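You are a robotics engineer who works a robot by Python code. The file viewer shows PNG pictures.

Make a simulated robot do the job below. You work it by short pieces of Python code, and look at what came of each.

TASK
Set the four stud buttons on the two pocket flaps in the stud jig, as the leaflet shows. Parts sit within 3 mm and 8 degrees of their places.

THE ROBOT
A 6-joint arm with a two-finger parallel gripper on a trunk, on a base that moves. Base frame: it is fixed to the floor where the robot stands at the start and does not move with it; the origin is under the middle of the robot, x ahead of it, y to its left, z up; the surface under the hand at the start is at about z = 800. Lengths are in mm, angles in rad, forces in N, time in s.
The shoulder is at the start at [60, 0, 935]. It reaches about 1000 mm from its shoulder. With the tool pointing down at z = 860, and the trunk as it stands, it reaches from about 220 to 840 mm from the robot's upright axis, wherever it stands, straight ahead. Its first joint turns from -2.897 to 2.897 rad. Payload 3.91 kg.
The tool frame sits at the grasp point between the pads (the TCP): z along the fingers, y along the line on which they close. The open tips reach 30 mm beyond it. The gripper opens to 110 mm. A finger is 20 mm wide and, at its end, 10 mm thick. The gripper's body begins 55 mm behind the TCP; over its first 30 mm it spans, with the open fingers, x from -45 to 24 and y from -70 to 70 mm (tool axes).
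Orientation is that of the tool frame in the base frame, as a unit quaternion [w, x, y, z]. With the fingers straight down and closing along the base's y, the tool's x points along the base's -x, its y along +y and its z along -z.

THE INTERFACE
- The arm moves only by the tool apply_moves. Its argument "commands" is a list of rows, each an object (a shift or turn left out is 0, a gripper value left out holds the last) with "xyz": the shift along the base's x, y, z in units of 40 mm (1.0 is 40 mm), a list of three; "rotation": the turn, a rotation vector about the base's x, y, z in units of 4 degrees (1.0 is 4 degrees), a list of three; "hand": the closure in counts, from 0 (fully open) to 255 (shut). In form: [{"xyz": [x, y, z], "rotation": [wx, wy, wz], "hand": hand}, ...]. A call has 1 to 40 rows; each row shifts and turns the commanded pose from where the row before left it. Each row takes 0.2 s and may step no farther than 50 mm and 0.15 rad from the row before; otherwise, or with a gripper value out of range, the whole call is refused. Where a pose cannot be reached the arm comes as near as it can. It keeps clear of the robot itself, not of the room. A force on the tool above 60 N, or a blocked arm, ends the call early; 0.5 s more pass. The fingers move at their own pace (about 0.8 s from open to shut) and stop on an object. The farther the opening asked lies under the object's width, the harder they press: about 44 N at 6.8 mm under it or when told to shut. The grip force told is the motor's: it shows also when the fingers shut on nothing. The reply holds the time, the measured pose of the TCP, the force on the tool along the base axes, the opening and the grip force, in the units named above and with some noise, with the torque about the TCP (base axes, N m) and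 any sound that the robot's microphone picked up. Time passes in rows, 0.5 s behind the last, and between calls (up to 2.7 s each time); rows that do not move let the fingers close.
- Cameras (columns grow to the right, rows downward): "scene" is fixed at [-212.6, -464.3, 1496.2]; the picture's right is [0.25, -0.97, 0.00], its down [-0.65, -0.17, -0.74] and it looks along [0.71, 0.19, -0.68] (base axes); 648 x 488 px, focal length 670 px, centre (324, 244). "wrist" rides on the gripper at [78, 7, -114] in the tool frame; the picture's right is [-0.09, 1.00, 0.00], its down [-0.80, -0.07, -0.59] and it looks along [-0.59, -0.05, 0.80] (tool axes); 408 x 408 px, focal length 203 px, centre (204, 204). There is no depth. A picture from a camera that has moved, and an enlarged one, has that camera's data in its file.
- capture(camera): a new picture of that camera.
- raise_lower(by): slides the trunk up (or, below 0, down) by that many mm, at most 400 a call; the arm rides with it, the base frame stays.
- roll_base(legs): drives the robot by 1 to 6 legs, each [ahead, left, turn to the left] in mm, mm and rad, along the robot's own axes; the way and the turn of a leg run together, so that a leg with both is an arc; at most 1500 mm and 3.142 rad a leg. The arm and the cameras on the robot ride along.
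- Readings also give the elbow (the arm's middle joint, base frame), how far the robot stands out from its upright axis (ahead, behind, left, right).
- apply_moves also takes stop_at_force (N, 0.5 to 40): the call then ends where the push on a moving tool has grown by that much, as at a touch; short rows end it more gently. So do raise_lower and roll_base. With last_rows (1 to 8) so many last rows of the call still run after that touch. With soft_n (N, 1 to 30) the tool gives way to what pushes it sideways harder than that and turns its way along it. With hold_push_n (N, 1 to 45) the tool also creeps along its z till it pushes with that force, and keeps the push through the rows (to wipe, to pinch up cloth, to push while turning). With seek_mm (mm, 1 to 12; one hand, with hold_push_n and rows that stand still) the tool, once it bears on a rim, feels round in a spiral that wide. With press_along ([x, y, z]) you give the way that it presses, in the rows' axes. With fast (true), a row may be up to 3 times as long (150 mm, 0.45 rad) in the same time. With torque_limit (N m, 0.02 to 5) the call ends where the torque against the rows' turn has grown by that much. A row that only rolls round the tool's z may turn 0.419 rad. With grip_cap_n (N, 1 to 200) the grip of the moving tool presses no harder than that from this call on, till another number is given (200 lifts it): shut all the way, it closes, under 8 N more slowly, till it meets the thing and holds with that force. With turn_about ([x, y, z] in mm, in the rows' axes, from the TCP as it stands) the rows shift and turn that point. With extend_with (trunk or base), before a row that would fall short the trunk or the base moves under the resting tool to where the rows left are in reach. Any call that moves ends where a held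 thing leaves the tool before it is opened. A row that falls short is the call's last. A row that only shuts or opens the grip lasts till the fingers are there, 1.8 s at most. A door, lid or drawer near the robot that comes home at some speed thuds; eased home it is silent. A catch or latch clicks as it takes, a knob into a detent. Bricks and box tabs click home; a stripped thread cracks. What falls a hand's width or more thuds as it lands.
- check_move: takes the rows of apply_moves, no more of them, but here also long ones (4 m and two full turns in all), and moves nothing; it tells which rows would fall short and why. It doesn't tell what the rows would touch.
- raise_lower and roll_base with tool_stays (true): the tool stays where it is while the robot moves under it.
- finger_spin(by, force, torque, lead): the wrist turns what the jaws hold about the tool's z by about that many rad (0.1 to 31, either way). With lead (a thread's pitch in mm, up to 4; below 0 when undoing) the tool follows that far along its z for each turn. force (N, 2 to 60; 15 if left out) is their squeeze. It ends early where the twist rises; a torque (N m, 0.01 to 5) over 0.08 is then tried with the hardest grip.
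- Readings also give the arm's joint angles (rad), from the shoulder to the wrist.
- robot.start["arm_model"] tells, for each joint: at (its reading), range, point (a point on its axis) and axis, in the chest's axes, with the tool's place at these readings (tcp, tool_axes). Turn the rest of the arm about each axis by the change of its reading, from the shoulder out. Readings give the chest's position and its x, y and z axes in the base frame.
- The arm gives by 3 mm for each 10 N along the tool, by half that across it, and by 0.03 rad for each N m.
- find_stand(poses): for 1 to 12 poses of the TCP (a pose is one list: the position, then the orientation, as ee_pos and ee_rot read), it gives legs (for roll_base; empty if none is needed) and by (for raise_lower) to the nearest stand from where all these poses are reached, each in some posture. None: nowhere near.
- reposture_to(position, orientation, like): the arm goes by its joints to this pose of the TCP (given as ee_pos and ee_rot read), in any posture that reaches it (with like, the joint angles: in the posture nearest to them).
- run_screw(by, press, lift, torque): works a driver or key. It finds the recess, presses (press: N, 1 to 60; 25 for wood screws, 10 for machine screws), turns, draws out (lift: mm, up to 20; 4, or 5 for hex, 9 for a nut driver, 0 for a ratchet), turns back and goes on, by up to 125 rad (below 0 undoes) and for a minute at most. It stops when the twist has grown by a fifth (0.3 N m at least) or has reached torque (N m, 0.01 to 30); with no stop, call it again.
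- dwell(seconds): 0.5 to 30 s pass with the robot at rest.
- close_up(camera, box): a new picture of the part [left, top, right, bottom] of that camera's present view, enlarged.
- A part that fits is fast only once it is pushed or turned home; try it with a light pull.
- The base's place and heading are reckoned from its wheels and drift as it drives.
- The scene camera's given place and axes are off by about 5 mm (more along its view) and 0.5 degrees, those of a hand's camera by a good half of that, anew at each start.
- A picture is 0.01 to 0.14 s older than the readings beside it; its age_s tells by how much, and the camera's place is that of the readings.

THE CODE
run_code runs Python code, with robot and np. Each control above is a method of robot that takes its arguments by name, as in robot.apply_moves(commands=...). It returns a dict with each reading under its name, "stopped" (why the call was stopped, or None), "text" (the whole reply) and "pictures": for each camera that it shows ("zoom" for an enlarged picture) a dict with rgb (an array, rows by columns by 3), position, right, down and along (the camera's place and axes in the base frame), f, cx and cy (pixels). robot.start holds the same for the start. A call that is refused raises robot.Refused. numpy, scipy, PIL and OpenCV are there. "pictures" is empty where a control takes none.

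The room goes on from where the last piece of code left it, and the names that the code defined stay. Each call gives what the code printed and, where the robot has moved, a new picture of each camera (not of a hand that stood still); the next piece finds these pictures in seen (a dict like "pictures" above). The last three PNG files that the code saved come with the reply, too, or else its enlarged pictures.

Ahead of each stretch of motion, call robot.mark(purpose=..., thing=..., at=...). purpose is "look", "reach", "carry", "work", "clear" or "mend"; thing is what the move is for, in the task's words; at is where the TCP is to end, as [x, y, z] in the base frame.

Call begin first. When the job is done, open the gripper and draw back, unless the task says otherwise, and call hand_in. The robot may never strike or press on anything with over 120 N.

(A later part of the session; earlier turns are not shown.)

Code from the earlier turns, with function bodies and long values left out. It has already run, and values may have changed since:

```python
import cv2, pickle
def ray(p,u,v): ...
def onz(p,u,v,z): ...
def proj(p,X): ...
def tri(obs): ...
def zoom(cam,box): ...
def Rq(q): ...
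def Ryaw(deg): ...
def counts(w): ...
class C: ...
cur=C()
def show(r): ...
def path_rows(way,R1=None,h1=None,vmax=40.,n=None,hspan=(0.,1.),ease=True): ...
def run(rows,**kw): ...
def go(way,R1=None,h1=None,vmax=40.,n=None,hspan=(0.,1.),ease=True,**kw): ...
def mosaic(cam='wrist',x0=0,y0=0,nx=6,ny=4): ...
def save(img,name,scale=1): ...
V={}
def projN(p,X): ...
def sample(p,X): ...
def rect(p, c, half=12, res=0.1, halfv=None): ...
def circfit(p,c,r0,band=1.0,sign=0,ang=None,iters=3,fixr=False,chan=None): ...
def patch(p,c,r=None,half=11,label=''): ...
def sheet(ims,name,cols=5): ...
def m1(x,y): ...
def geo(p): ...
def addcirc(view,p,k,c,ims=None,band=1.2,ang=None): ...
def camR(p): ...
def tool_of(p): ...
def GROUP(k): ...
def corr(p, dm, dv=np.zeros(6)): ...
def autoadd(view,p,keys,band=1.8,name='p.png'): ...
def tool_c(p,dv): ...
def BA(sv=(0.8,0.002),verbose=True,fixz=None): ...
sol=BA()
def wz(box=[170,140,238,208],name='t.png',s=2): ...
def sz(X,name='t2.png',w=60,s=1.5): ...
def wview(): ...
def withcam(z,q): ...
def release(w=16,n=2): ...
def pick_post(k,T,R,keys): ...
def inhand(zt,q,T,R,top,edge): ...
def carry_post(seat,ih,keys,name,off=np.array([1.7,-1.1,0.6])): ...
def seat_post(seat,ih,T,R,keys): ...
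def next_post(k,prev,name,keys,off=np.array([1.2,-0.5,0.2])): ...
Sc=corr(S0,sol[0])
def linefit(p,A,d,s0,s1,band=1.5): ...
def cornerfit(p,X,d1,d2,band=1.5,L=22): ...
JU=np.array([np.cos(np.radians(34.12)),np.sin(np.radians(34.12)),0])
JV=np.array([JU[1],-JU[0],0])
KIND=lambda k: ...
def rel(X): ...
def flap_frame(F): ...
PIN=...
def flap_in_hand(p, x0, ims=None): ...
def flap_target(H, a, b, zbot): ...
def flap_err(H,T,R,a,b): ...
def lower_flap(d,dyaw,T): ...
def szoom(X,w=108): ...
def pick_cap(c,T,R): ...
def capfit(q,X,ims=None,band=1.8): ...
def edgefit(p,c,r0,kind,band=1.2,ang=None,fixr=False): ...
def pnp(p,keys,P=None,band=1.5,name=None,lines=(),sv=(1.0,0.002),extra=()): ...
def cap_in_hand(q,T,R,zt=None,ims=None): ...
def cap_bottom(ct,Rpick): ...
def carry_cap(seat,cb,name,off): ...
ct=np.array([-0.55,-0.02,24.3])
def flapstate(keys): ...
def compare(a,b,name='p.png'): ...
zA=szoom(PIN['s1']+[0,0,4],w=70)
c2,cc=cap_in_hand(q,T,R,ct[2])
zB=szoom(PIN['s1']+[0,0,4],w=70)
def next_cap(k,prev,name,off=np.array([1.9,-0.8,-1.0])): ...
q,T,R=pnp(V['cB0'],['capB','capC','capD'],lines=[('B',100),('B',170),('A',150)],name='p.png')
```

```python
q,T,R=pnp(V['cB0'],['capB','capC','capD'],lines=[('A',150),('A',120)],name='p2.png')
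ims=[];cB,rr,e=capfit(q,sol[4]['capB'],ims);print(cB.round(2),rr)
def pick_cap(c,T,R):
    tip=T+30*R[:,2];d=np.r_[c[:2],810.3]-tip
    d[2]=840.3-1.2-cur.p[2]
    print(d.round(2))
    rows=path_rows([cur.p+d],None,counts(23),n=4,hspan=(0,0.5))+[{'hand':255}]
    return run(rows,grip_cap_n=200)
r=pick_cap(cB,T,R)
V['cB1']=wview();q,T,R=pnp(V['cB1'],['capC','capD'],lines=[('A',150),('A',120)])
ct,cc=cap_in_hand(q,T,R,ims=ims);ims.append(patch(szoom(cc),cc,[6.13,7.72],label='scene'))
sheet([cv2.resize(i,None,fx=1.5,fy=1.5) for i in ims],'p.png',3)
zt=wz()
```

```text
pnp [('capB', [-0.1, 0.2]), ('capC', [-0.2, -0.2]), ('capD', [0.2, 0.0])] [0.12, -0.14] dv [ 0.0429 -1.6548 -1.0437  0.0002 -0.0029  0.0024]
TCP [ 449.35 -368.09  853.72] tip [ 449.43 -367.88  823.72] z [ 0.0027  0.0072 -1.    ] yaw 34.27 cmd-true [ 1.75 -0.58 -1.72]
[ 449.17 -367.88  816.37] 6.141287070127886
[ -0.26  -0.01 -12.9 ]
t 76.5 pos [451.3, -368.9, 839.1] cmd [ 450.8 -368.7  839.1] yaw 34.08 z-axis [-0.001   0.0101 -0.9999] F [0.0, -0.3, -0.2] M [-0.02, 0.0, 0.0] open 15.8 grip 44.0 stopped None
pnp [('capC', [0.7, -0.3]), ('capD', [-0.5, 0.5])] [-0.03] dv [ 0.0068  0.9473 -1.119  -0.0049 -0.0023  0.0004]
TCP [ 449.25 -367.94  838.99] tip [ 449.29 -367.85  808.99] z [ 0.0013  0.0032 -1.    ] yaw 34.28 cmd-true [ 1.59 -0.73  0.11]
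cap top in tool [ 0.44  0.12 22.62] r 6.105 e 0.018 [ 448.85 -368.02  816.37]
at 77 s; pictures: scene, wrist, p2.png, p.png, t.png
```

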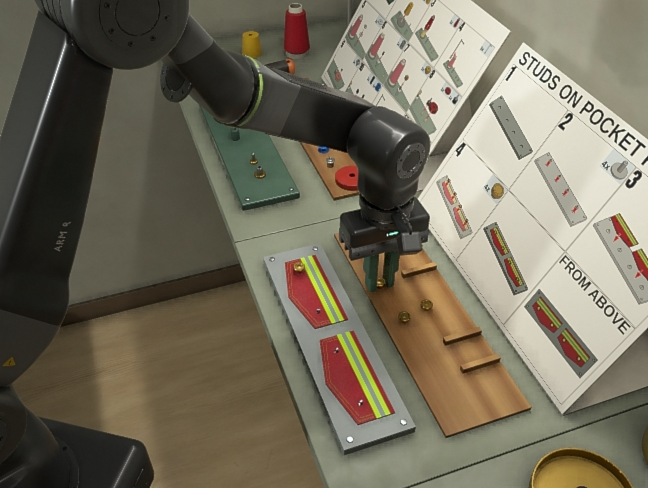

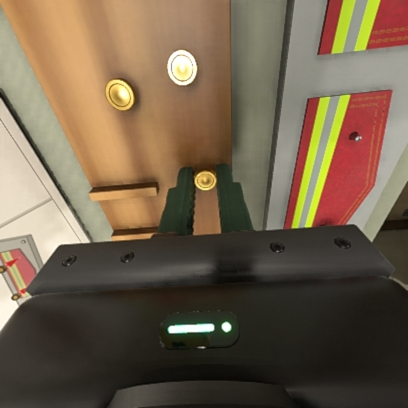

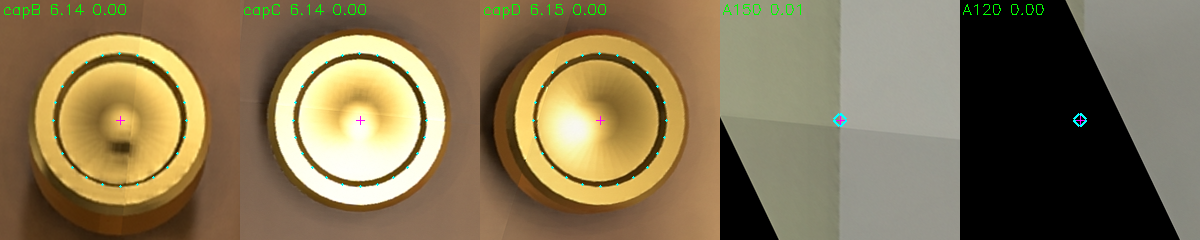

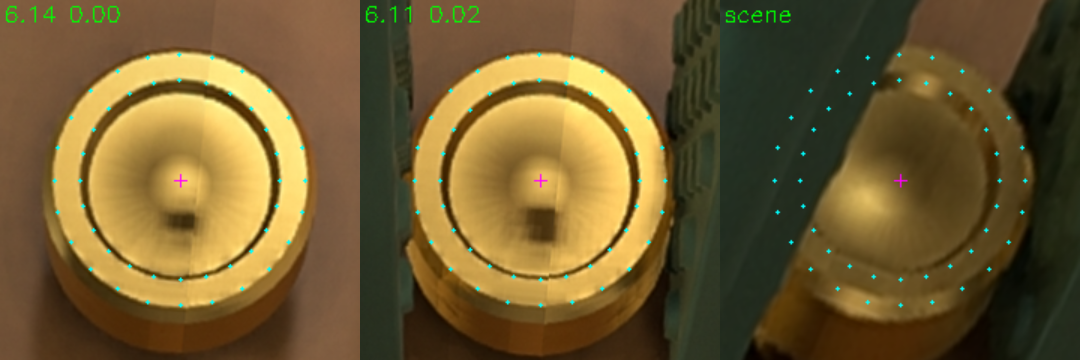

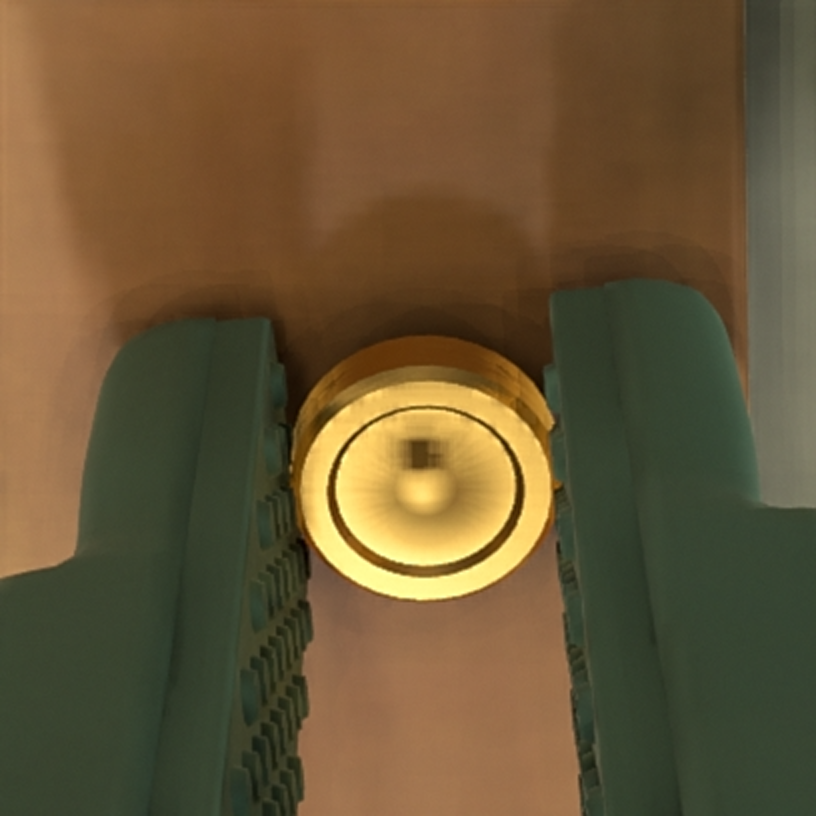

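```python
_linefit=linefit
def linefit(p,A,d,s0,s1,band=1.5):
    uv=projN(p,np.array([A+s0*d,A+s1*d]));Hh,Ww=p['rgb'].shape[:2]
    if (uv<12).any() or (uv[:,0]>Ww-12).any() or (uv[:,1]>Hh-12).any(): return A,d,9.
    return _linefit(p,A,d,s0,s1,band)
q,T,R=pnp(V['cB1'],['capC','capD'],lines=[('A',165),('A',190)],name='p2.png')
ims=[];ct,cc=cap_in_hand(q,T,R,ims=ims);ims.append(patch(szoom(cc),cc,[6.13,7.72],label='scene'))
ims.append(patch(q,sol[4]['t2'],[1,2],half=5,label='pin s2'));ims.append(patch(Sc if False else szoom(sol[4]['t2']),sol[4]['t2'],[1,2],half=5,label='pin s2 scene'))
sheet([cv2.resize(i,None,fx=1.5,fy=1.5) for i in ims],'p.png',4)
```

```text
pnp [('capC', [-0.0, -0.1]), ('capD', [0.1, 0.2])] [0.02, -0.02] dv [ 0.2267  0.4197 -0.3738 -0.0003  0.0002  0.0004]
TCP [ 449.19 -367.94  839.75] tip [ 449.15 -367.7   809.75] z [-0.0012  0.0078 -1.    ] yaw 34.28 cmd-true [ 1.65 -0.74 -0.65]
cap top in tool [-0.    0.06 23.38] r 6.142 e 0.001 [ 449.13 -367.71  816.37]
at 77 s; pictures: p2.png, p.png
```

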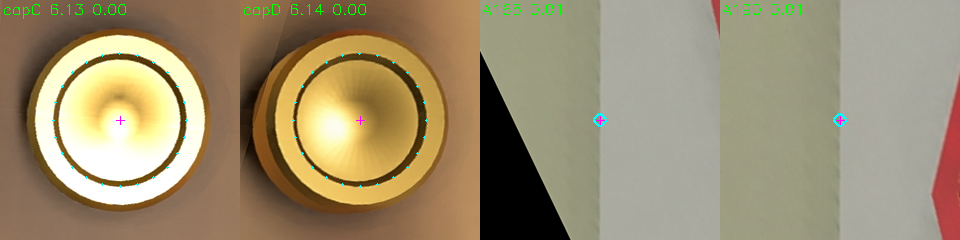

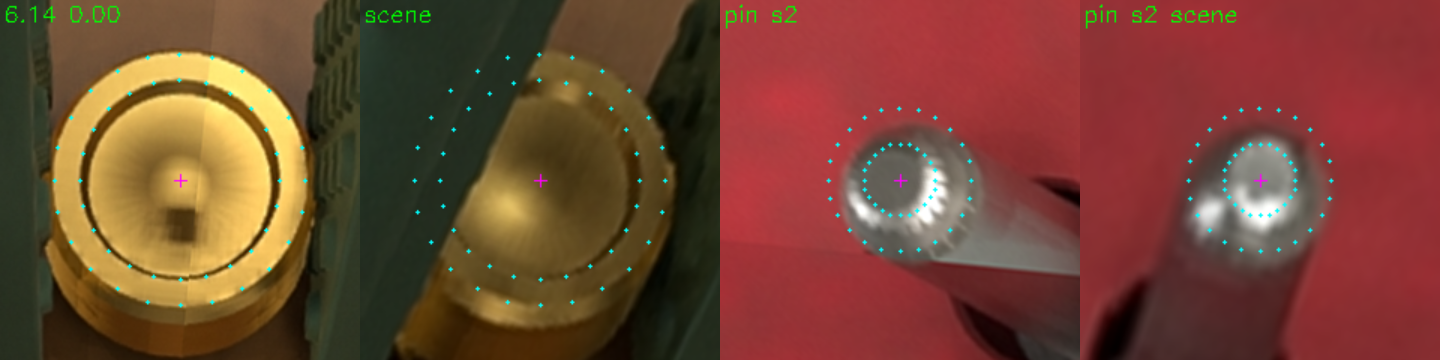

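```python
cb=cap_bottom(ct,R);print(cb)
r=carry_cap('s2',cb,'second stud cap',np.array([2.0,-1.0,-1.1]))
LM2=dict(keys=['capC','Ga','Gb'],lines=[('B',70),('B',135),('A',70),('A',135)])
V['cB2']=wview();q,T,R=pnp(V['cB2'],name='p2.png',**LM2)
ims=[];c2,_=cap_in_hand(q,T,R,ct[2],ims)
print('pin - cap',(PIN['s2']+[0,0,8.5]-(T+R@cb)).round(2))
ims.append(patch(q,sol[4]['t3'],[1,2],half=5,label='pin s3'))
sheet([cv2.resize(i,None,fx=1.5,fy=1.5) for i in ims],'p.png',2)
zt2=sz(PIN['s2']+[0,0,12])
```

```text
[ 0.03299378  0.05597944 34.07875256]
t 78.3 pos [373.9, -297.4, 858.3] cmd [ 375.6 -298.9  856.8] yaw 34.08 z-axis [-0.001   0.0101 -0.9999] F [0.4, 1.1, -0.4] M [-0.02, 0.03, 0.0] open 15.8 grip 43.7 stopped None
pnp [('capC', [-0.3, -0.3]), ('Ga', [0.6, 1.0]), ('Gb', [-0.0, 1.7])] [-0.0, 0.05, -0.04, 0.02] dv [ 0.2357 -0.4899  1.0777 -0.0009 -0.0006 -0.0009]
TCP [ 373.74 -298.34  858.04] tip [ 373.68 -298.1   828.04] z [-0.0021  0.0079 -1.    ] yaw 34.20 cmd-true [ 1.85 -0.53 -1.26]
cap top in tool [-0.   -0.   23.38] r 6.145 e 0.018 [ 373.69 -298.15  834.66]
pin - cap [-0.08  0.2  -3.63]
at 78 s; pictures: scene, wrist, p2.png, p.png, t2.png
```

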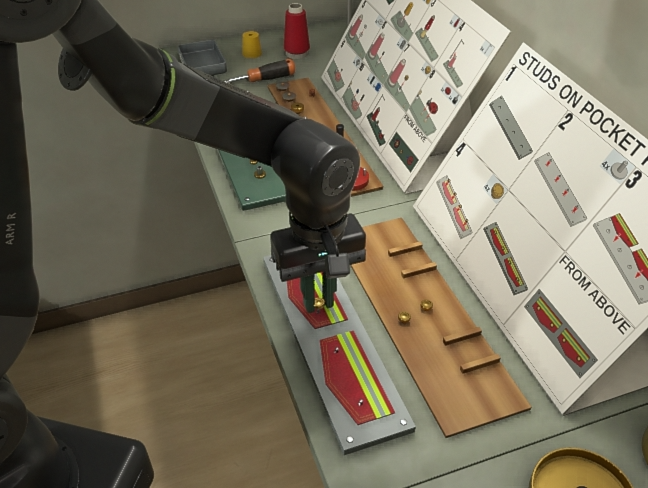

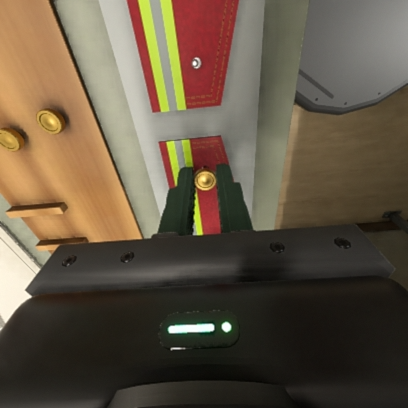

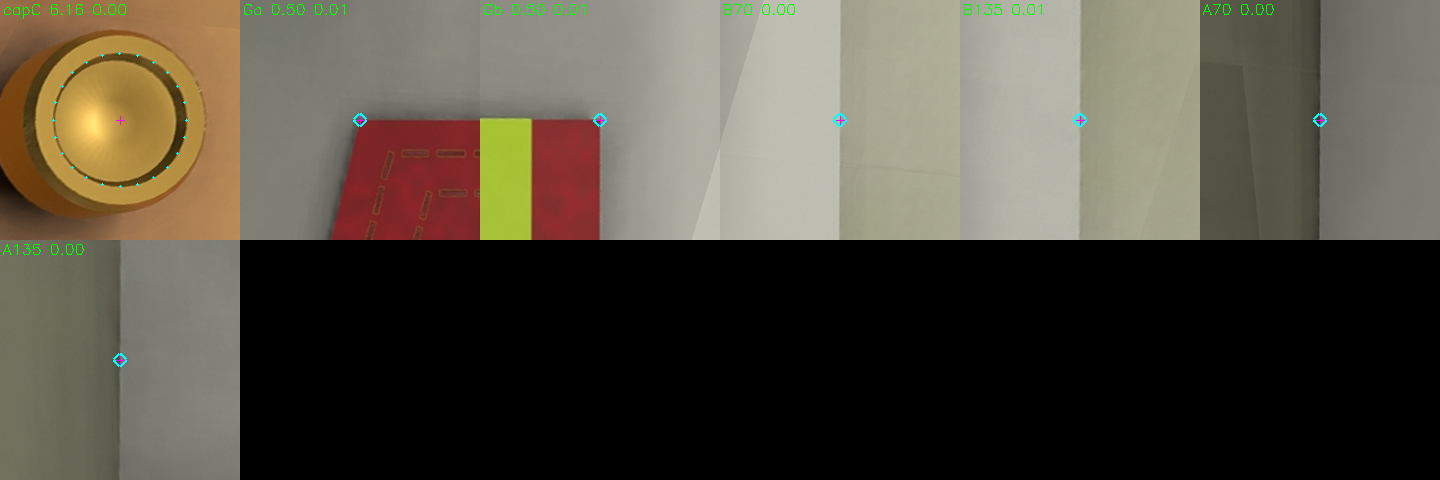

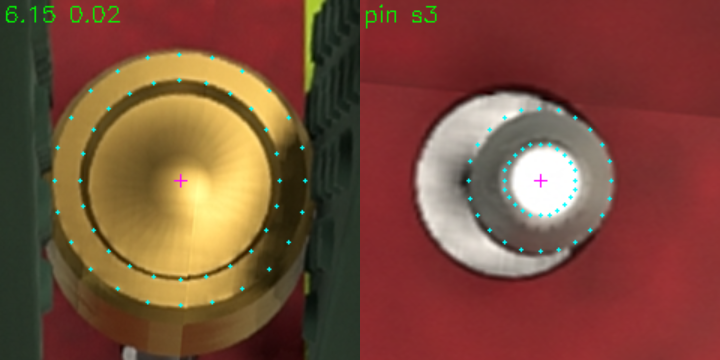

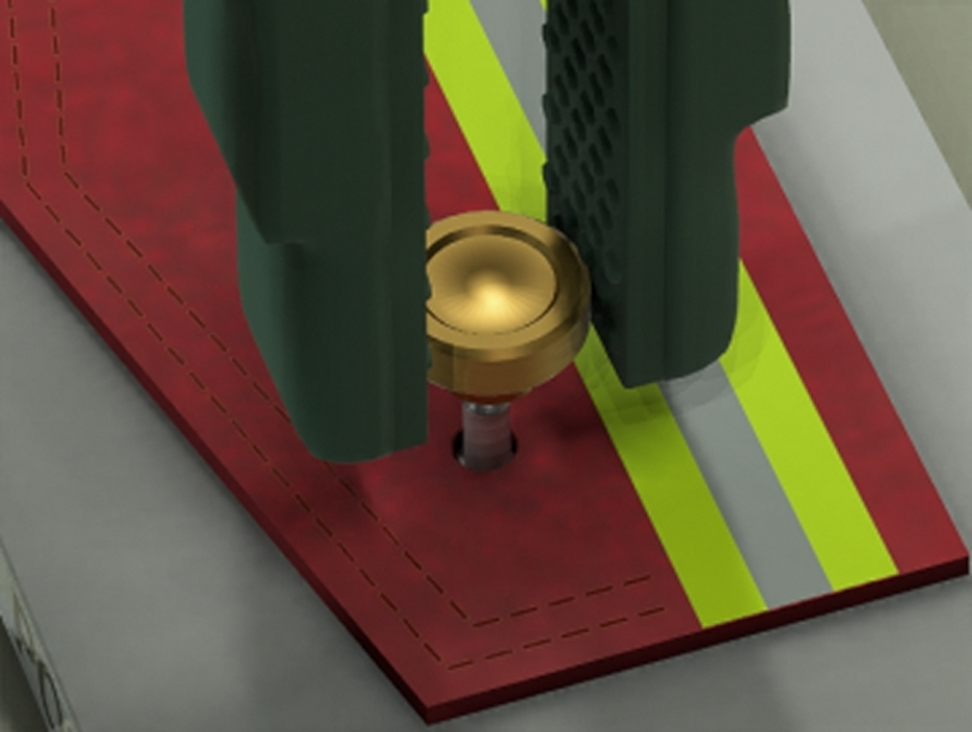

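```python
def press_cap(seat,cb,T,R,name,LM,bias=(0,0,0)):
    d=PIN[seat]-(T+R@cb)+np.array(bias)
    tot=(T+R@cb)[2]-813.7+5.8
    w=np.array([1.0,1.6,2.0,2.0,2.0,2.0,2.0,1.8,1.4]);w=w/w.sum()*tot;fx=[.6,.4]+[0]*7
    robot.mark(purpose='work',thing=name,at=np.r_[(T+d)[:2],813.7+cb[2]].round(1).tolist())
    rows=[{'xyz':[d[0]*a/40,d[1]*a/40,-b/40]} for a,b in zip(fx,w)]+[{},{}]
    r=run(rows,stop_at_force=22)
    p=wview();q,T,R=pnp(p,**LM)
    c2,cc=cap_in_hand(q,T,R,ct[2]);print('cap top - seat',(cc-sol[4][seat]).round(2))
    return q,T,R,r
q,T,R,r=press_cap('s2',cb,T,R,'second stud cap',LM2,bias=0.08*JV)
zA=szoom(PIN['s2']+[0,0,4]-8*JU,w=70);zt2=sz(PIN['s2']+[0,0,12])
```

```text
t 80.7 pos [373.4, -299.0, 847.3] cmd [ 375.6 -298.7  840.7] yaw 34.30 z-axis [ 0.0001  0.0063 -1.    ] F [1.5, 0.3, 15.4] M [0.03, -0.01, -0.02] open 15.8 grip 43.5 stopped None
   > mean force: [0.27, 0.23, 14.97]
   > heard: snap
pnp [('capC', [-0.3, -0.2]), ('Ga', [0.7, 0.7]), ('Gb', [0.2, 1.8])] [-0.0, 0.05, -0.06, 0.02] dv [ 0.0347 -0.6526  0.7246 -0.0013 -0.0006 -0.0002]
TCP [ 373.33 -297.72  847.89] tip [ 373.35 -297.55  817.89] z [ 0.0006  0.0058 -1.    ] yaw 34.22 cmd-true [ 2.22 -1.01 -7.17]
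cap top in tool [-0.01 -0.   23.38] r 6.149 e 0.018 [ 373.36 -297.58  824.51]
cap top - seat [ 0.14  0.32 12.68]
at 81 s; pictures: scene, wrist, t2.png
```

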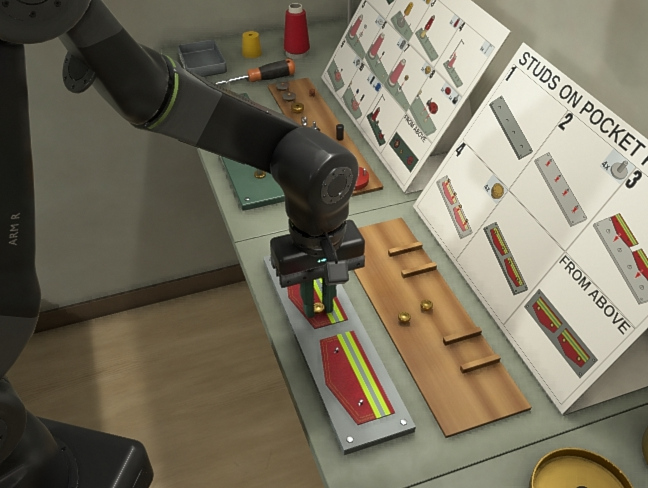

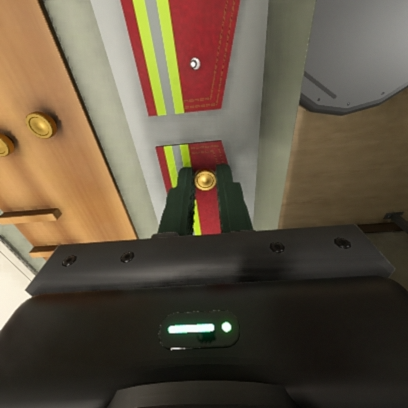

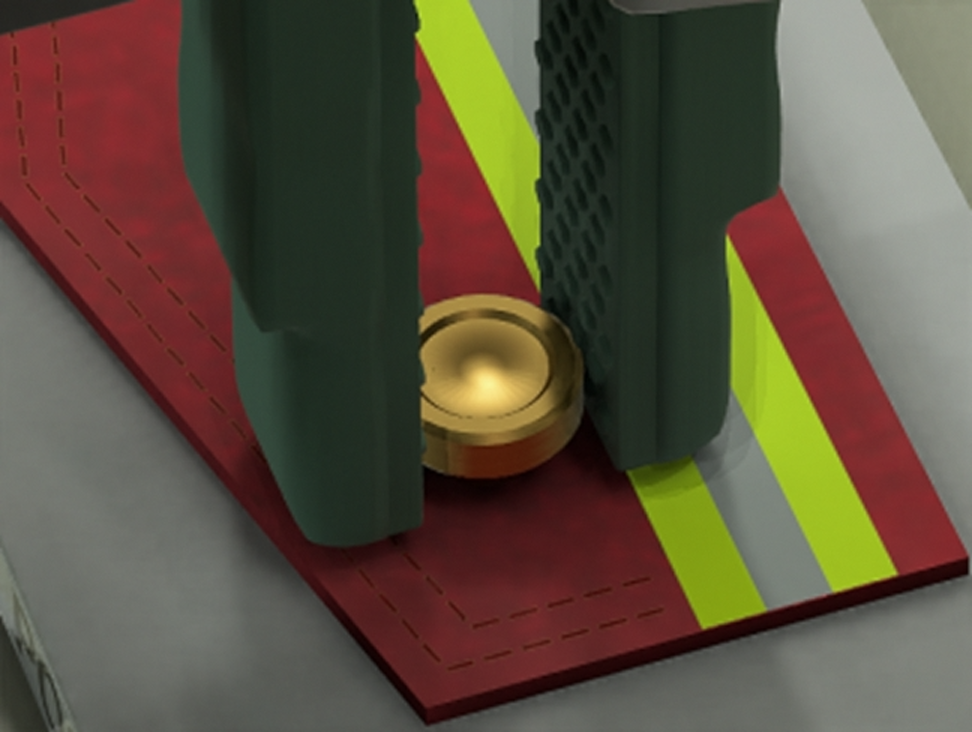

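```python
def pull(seat,LM,zA,T):
    tot=T[2]+1.5-1.2-cur.p[2]
    r=run([{'xyz':[0,0,tot*a/40]} for a in (.42,.38,.2)]+[{}])
    zB=szoom(PIN[seat]+[0,0,4]-8*JU,w=70);compare(zA,zB)
    p=wview();q,T,R=pnp(p,**LM)
    c2,cc=cap_in_hand(q,T,R,ct[2]);print('cap top - seat',(cc-sol[4][seat]).round(2))
    return q,T,R,cc
q,T,R,cc=pull('s2',LM2,zA,T)
```

```text
t 81.6 pos [374.3, -297.0, 848.2] cmd [ 375.6 -298.7  848.2] yaw 34.19 z-axis [-0.0029  0.0096 -1.    ] F [0.3, 0.1, 0.0] M [-0.02, 0.01, -0.01] open 15.8 grip 43.7 stopped None
pnp [('capC', [-0.3, -0.3]), ('Ga', [0.6, 1.2]), ('Gb', [-0.0, 1.6])] [-0.0, 0.07, -0.04, 0.0] dv [ 0.1651  0.0275 -0.9453 -0.0008  0.0001 -0.0012]
TCP [ 373.54 -297.54  848.58] tip [ 373.5  -297.29  818.58] z [-0.0015  0.0085 -1.    ] yaw 34.20 cmd-true [ 2.01 -1.18 -0.4 ]
cap top in tool [-0.01 -0.01 23.38] r 6.148 e 0.000 [ 373.52 -297.34  825.21]
cap top - seat [ 0.31  0.56 13.38]
at 82 s; pictures: scene, wrist, p.png
```

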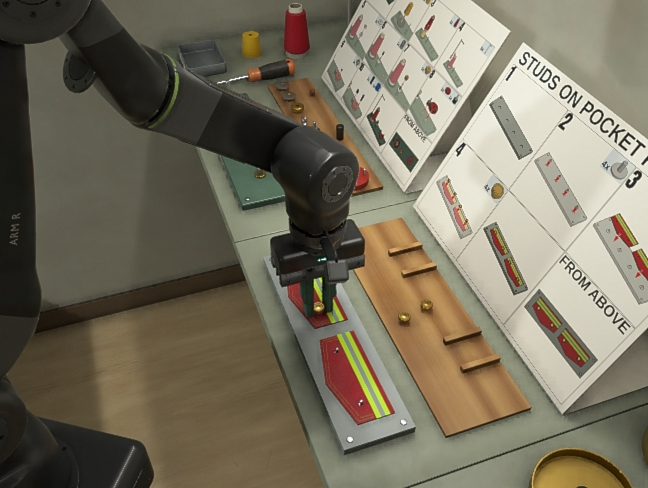

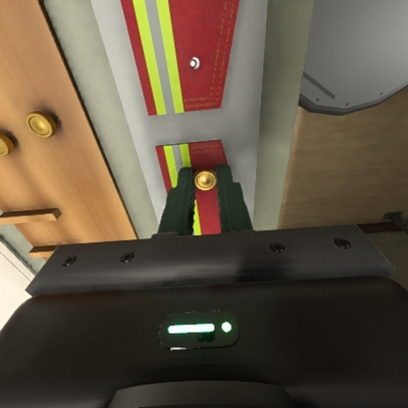

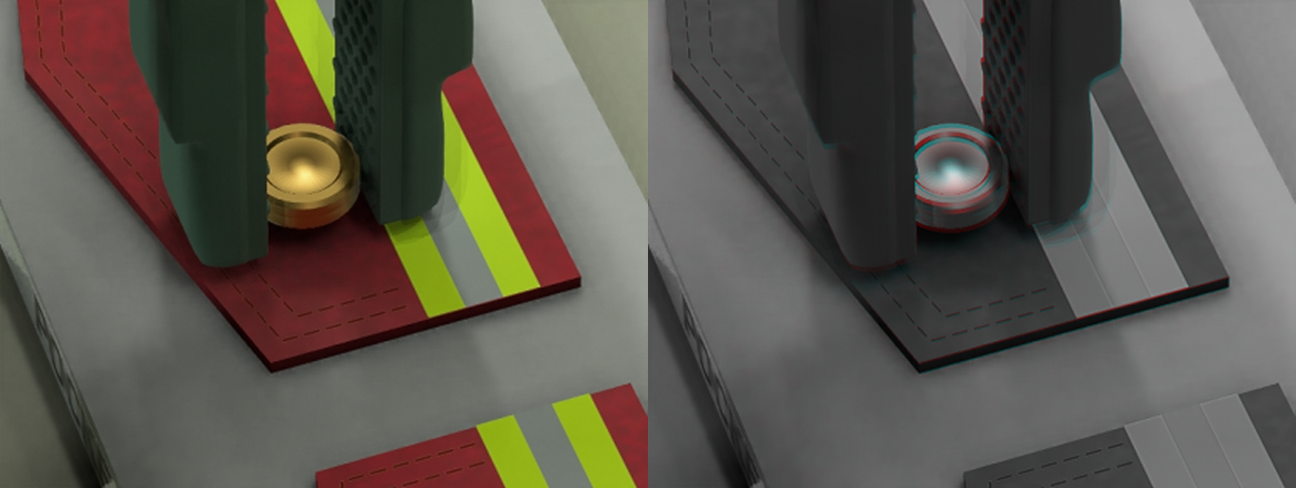

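```python
r=run([{'xyz':[0,-0.2/40,1.0/40]},{}])
zB=szoom(PIN['s2']+[0,0,4]-8*JU,w=70);compare(zA,zB)
p=wview();q,T,R=pnp(p,**LM2)
c2,cc=cap_in_hand(q,T,R,ct[2]);print('cap top - seat',(cc-sol[4]['s2']).round(2))
```

```text
t 82.1 pos [373.9, -299.2, 849.7] cmd [ 375.6 -298.9  849.2] yaw 34.19 z-axis [-0.0024  0.0076 -1.    ] F [0.2, -0.6, -0.2] M [0.0, -0.04, -0.01] open 15.8 grip 43.7 stopped None
pnp [('capC', [-0.3, -0.2]), ('Ga', [0.6, 0.8]), ('Gb', [0.1, 1.9])] [0.01, 0.04, -0.04, 0.01] dv [ 0.8257  0.5073 -0.7959 -0.0003 -0.0006 -0.001 ]
TCP [ 373.34 -298.5   850.28] tip [ 373.28 -298.26  820.28] z [-0.002   0.0081 -1.    ] yaw 34.21 cmd-true [ 2.21 -0.42 -1.1 ]
cap top in tool [-0.01 -0.01 23.38] r 6.147 e 0.018 [ 373.31 -298.31  826.9 ]
cap top - seat [ 0.09 -0.41 15.08]
at 82 s; pictures: scene, wrist, p.png
```

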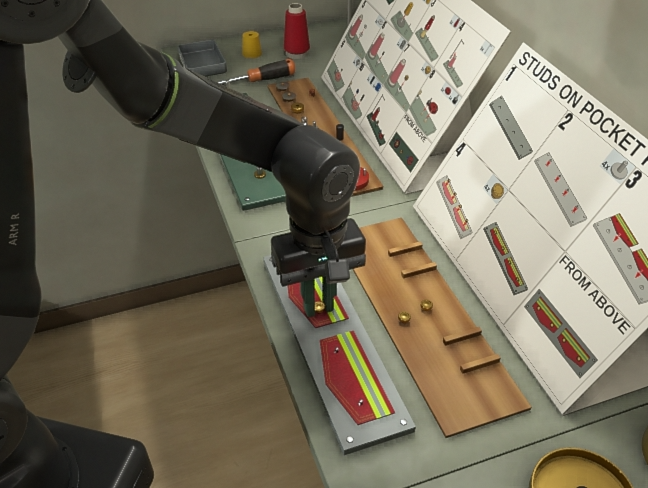

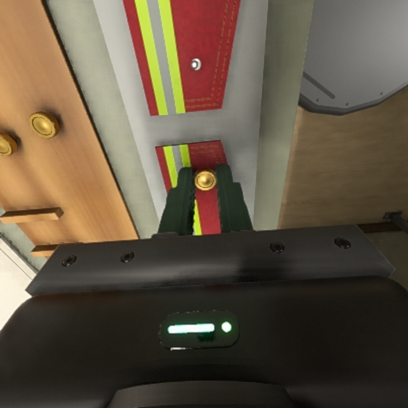

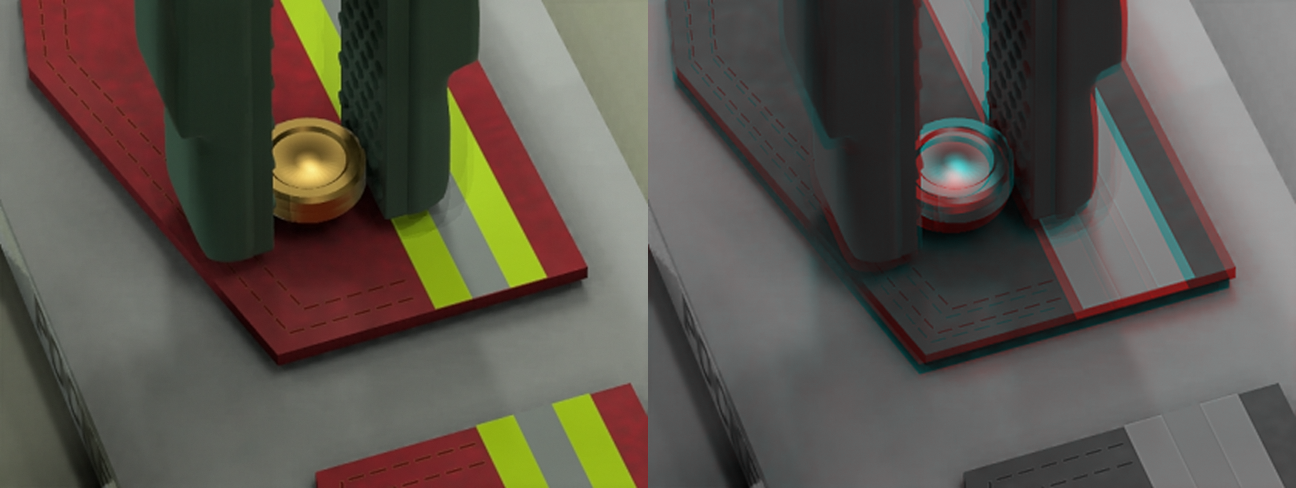

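```python
def setdown(seat,LM,zA,cc,T):
    d=np.clip((sol[4][seat]-cc)*0.8,-0.5,0.5)
    tot=(824.6-cc[2])-1.5
    r=run([{'xyz':[d[0]/40,d[1]/40,tot*.38/40]},{'xyz':[0,0,tot*.38/40]},{'xyz':[0,0,tot*.24/40]},{}])
    zB=szoom(PIN[seat]+[0,0,4]-8*JU,w=70);compare(zA,zB)
    p=wview();q,T,R=pnp(p,**LM)
    c2,cc=cap_in_hand(q,T,R,ct[2]);print('cap top - seat',(cc-sol[4][seat]).round(2))
    return q,T,R,cc
q,T,R,cc=setdown('s2',LM2,zA,cc,T)
```

```text
t 83.0 pos [373.2, -298.1, 848.0] cmd [ 375.5 -298.6  845.4] yaw 34.19 z-axis [-0.0024  0.0076 -1.    ] F [0.5, -0.4, 3.8] M [-0.03, -0.01, -0.02] open 15.8 grip 43.6 stopped None
pnp [('capC', [-0.3, -0.2]), ('Ga', [0.6, 0.8]), ('Gb', [0.0, 1.7])] [0.0, 0.05, -0.04, 0.02] dv [-0.0341 -0.0221  0.8629 -0.0007 -0.0005 -0.0007]
TCP [ 373.65 -297.51  848.1 ] tip [ 373.58 -297.29  818.1 ] z [-0.0023  0.0075 -1.    ] yaw 34.20 cmd-true [ 1.83 -1.09 -2.72]
cap top in tool [-0.01 -0.   23.38] r 6.145 e 0.015 [ 373.61 -297.34  824.72]
cap top - seat [ 0.39  0.57 12.89]
at 83 s; pictures: scene, wrist, p.png
```

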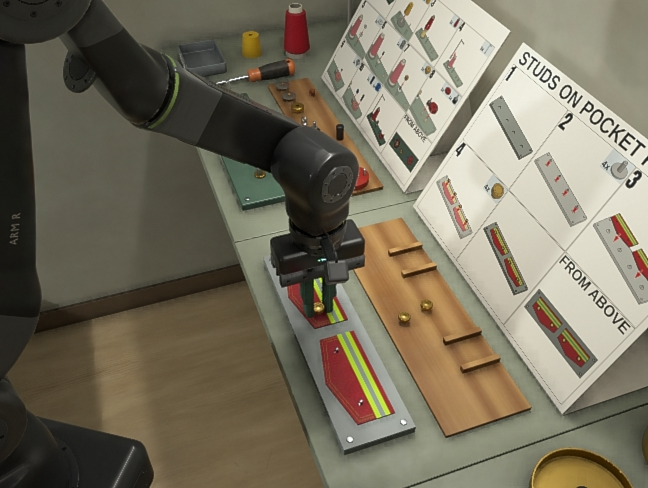

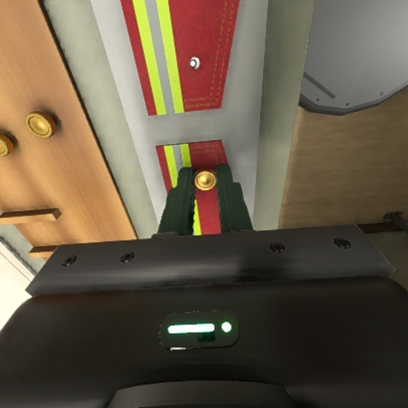

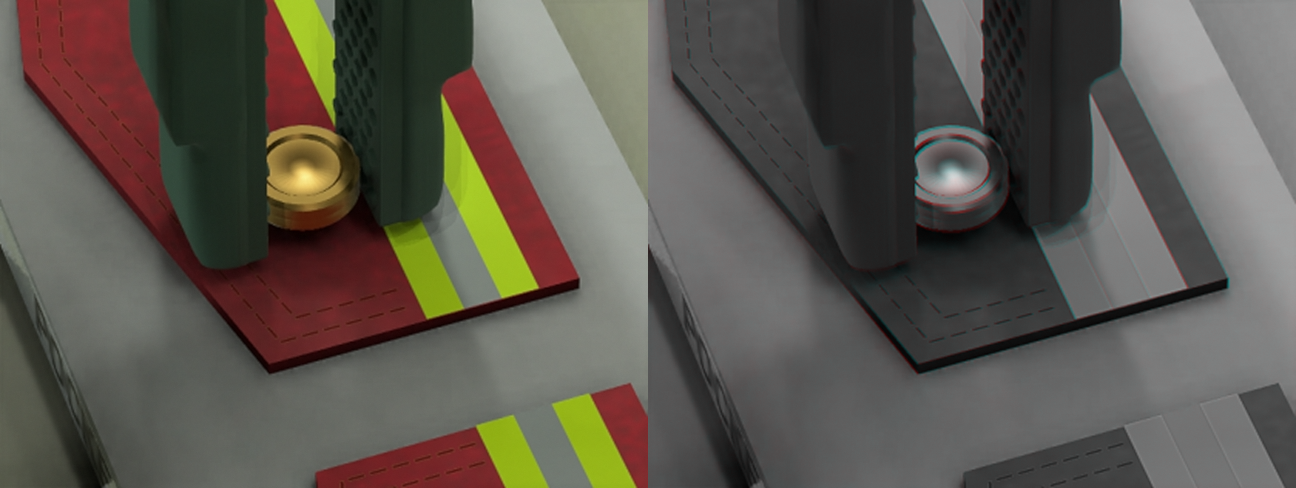

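```python
def next_cap(k,prev,name,off=np.array([1.8,-0.7,-1.2]),w=25):
    robot.mark(purpose='clear',thing=prev,at=(cur.p-[2,-1,-3.5]).round(1).tolist())
    run([{'xyz':[0,0,1.2/40],'hand':counts(w)},{}])
    robot.mark(purpose='reach',thing=name,at=np.r_[sol[4][k][:2],840].round(1).tolist())
    tgt=np.r_[sol[4][k][:2],853]+off
    return go([cur.p+[0,0,40],tgt+[0,0,30],tgt],vmax=38)
r=next_cap('capC','second stud cap','third stud cap')
V['cC0']=wview();q,T,R=pnp(V['cC0'],['capC','capD','Ga'],lines=[('A',100),('A',130)],name='p.png')
zt=wz();zt2=sz((PIN['s1']+PIN['s2'])/2,w=130)
```

```text
t 83.9 pos [373.7, -297.1, 847.6] cmd [ 375.5 -298.6  846.6] yaw 34.19 z-axis [-0.0029  0.0096 -1.    ] F [1.1, 0.3, 0.0] M [0.0, -0.03, 0.0] open 24.9 grip 0.0 stopped None
t 85.9 pos [394.1, -414.0, 853.2] cmd [ 395.8 -413.6  851.8] yaw 34.19 z-axis [-0.0029  0.0096 -1.    ] F [-0.7, 0.2, -0.2] M [0.03, -0.01, 0.01] open 24.9 grip 0.1 stopped None
pnp [('capC', [0.1, -0.3]), ('capD', [0.0, 0.2]), ('Ga', [-1.1, 0.2])] [0.03, -0.02] dv [ 0.0465  1.004  -0.5312  0.0003  0.0003 -0.0005]
TCP [ 393.63 -412.93  853.49] tip [ 393.57 -412.66  823.49] z [-0.0019  0.0091 -1.    ] yaw 34.26 cmd-true [ 2.14 -0.65 -1.69]
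at 86 s; pictures: scene, wrist, p.png, t.png, t2.png
```

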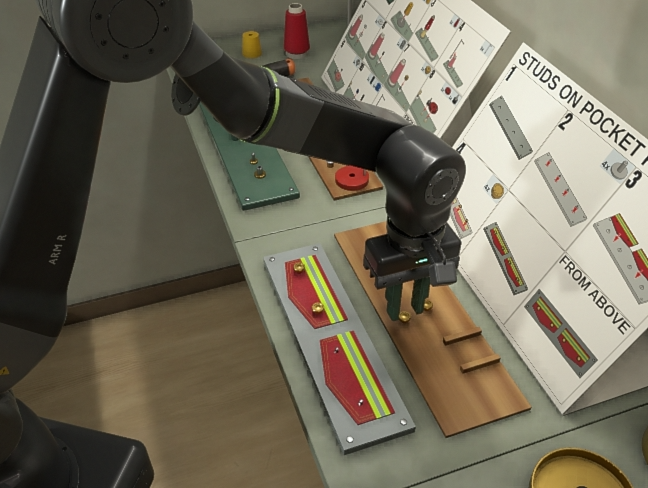

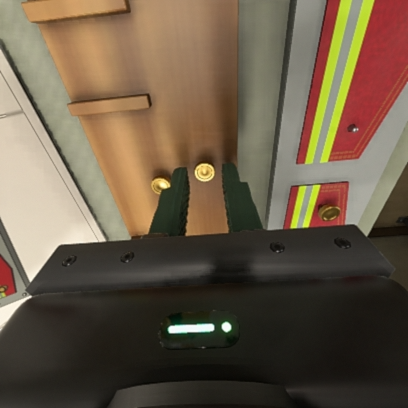

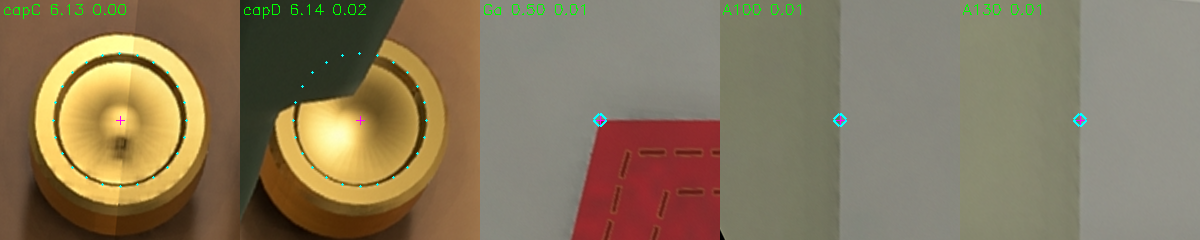

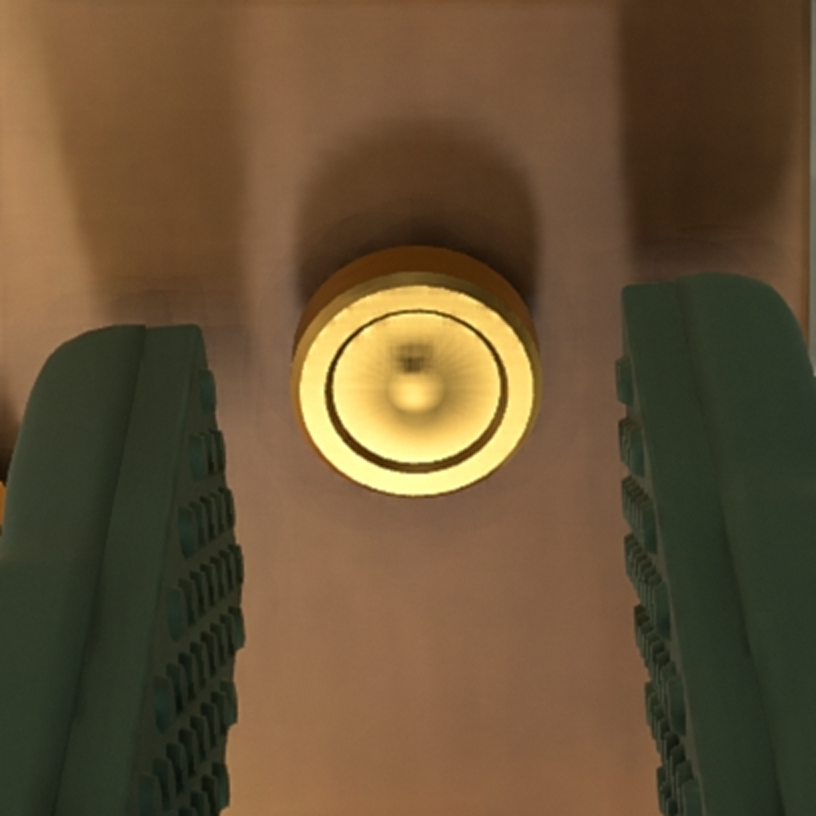

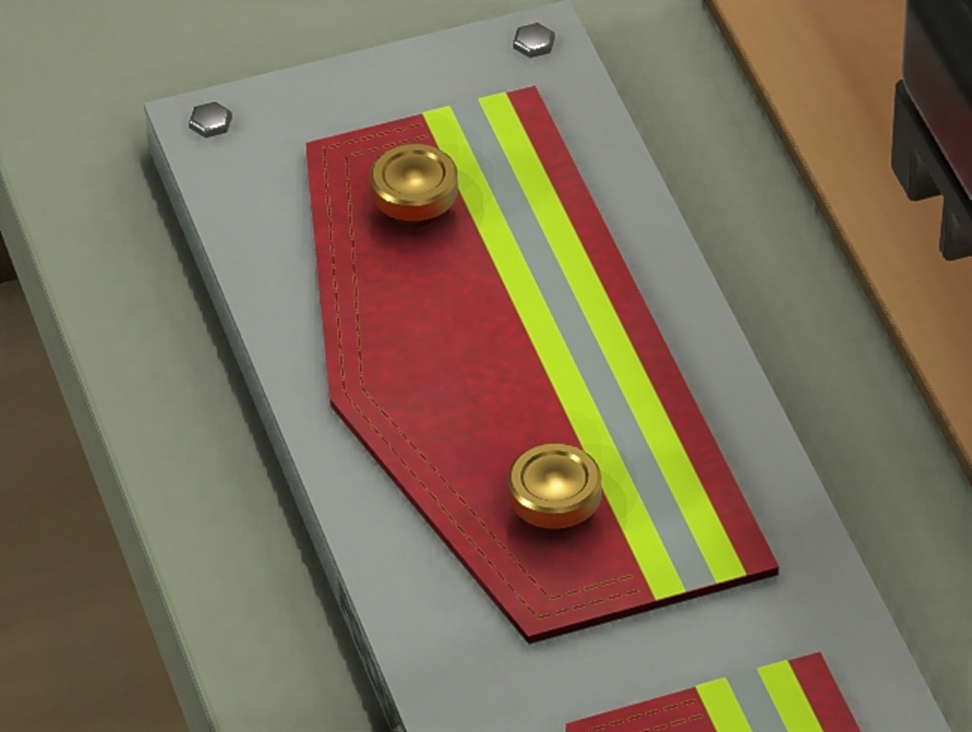

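```python
ims=[];cC_,rr,e=capfit(q,sol[4]['capC'],ims)
def pick_cap(c,T,R):
    tip=T+30*R[:,2];d=np.r_[c[:2],810.3]-tip
    d[2]=840.3-1.2-cur.p[2]
    print(d.round(2))
    rows=path_rows([cur.p+d],None,None,n=4)+[{'hand':255}]
    return run(rows,grip_cap_n=200)
r=pick_cap(cC_,T,R)
V['cC1']=wview();q,T,R=pnp(V['cC1'],['capD','Ga'],lines=[('A',110),('A',135)],name='p2.png')
ct,cc=cap_in_hand(q,T,R,ims=ims);ims.append(patch(szoom(cc),cc,[6.13,7.72],label='scene'))
ims.append(patch(q,sol[4]['t3'],[1,2],half=5,label='pin s3'))
sheet([cv2.resize(i,None,fx=1.5,fy=1.5) for i in ims],'p.png',4)
zt=wz()
```

```text
[  0.43  -0.22 -12.7 ]
t 87.4 pos [395.9, -412.9, 839.7] cmd [ 396.2 -413.8  839.1] yaw 34.19 z-axis [-0.0029  0.0096 -1.    ] F [-1.0, -0.3, 1.2] M [0.03, -0.02, 0.02] open 15.7 grip 44.3 stopped None
pnp [('capD', [-0.0, 0.0]), ('Ga', [0.4, 0.1])] [-0.0, -0.0] dv [ 0.1493  0.6771  1.0162  0.0005 -0.0003  0.0003]
TCP [ 394.84 -412.47  839.35] tip [ 394.73 -412.19  809.35] z [-0.0035  0.0095 -0.9999] yaw 34.29 cmd-true [ 1.37 -1.32 -0.25]
cap top in tool [ 0.82  0.   22.97] r 6.131 e 0.002 [ 394.07 -412.72  816.37]
at 87 s; pictures: scene, wrist, p2.png, p.png, t.png
```

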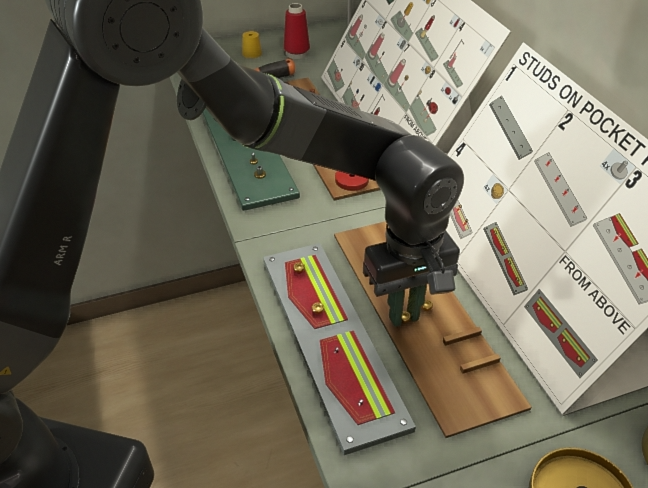

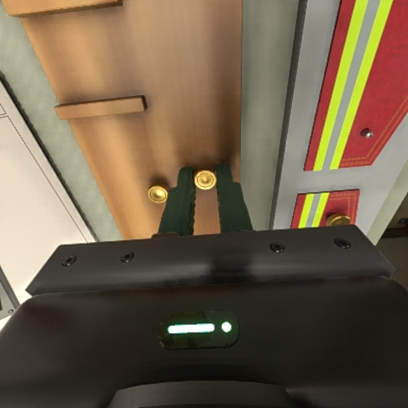

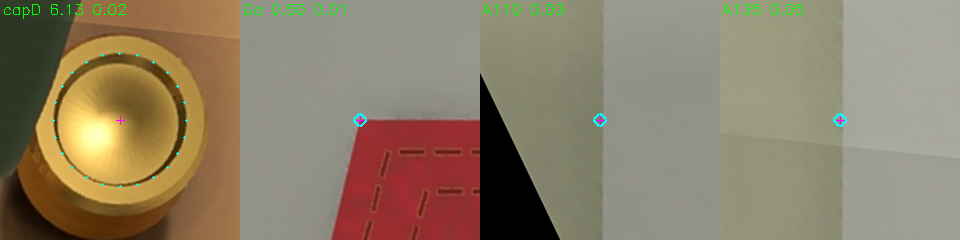

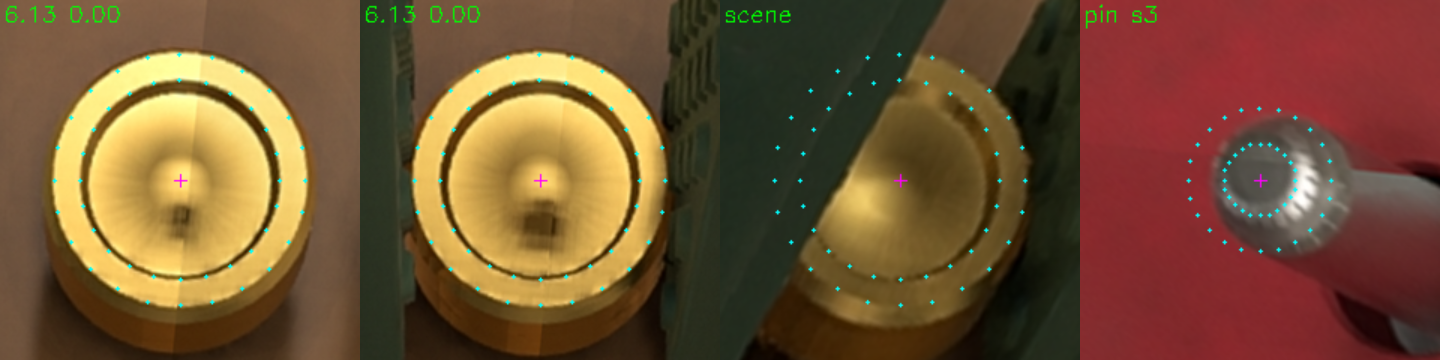

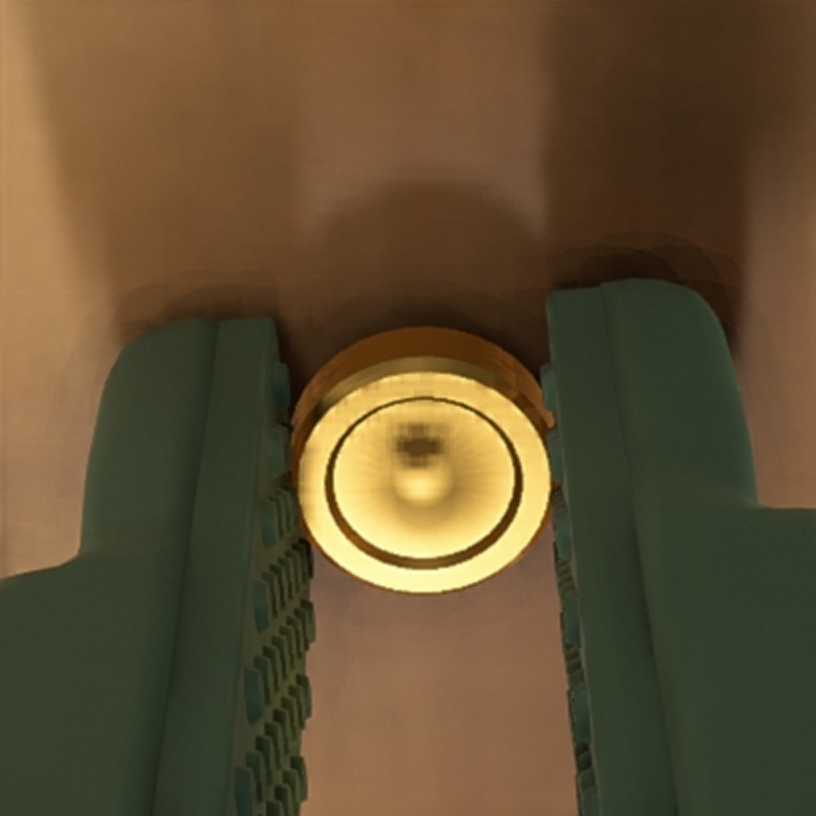

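```python
ct=np.array([0.72,0,23.15]);cb=cap_bottom(ct,R);print(cb)
r=carry_cap('s3',cb,'third stud cap',np.array([1.9,-0.7,-1.1]))
LM3=dict(keys=['capD','Ga'][:1],lines=[('B',0),('B',62),('A',0),('A',62)])
V['cC2']=wview();q,T,R=pnp(V['cC2'],name='p2.png',**LM3)
ims=[];c2,_=cap_in_hand(q,T,R,ct[2],ims)
print('pin - cap',(PIN['s3']+[0,0,8.5]-(T+R@cb)).round(2))
ims.append(patch(q,sol[4]['t4'],[1,2],half=5,label='pin s4'))
c4,r4,e4=circfit(q,sol[4]['t4'],0.95,band=0.5,sign=-1);print('pin s4 seen - model',((c4-sol[4]['t4'])@JU).round(2),((c4-sol[4]['t4'])@JV).round(2),r4,e4)
sheet([cv2.resize(i,None,fx=1.5,fy=1.5) for i in ims],'p.png',2)
zt2=sz(PIN['s3']+[0,0,12])
```

```text
[ 0.74655394  0.         33.84944832]
t 89.4 pos [315.2, -338.7, 857.3] cmd [ 316.2 -338.4  856.5] yaw 34.19 z-axis [-0.0029  0.0096 -1.    ] F [-0.4, 0.3, -0.3] M [0.01, 0.0, 0.0] open 15.7 grip 44.2 stopped None
pnp [('capD', [0.0, 0.0])] [-0.01, 0.01, -0.01, 0.01] dv [ 0.9677 -0.1926  0.3669 -0.0002 -0.0006  0.0017]
TCP [ 314.05 -337.41  857.69] tip [ 313.96 -337.15  827.7 ] z [-0.003   0.0085 -1.    ] yaw 34.25 cmd-true [ 2.19 -1.04 -1.14]
cap top in tool [ 0.72 -0.   23.15] r 6.134 e 0.020 [ 313.38 -337.62  834.54]
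pin - cap [ 0.39 -0.63 -3.52]
pin s4 seen - model -0.06 0.02 0.9558118152261998 0.018433749318644277
at 89 s; pictures: scene, wrist, p2.png, p.png, t2.png
```

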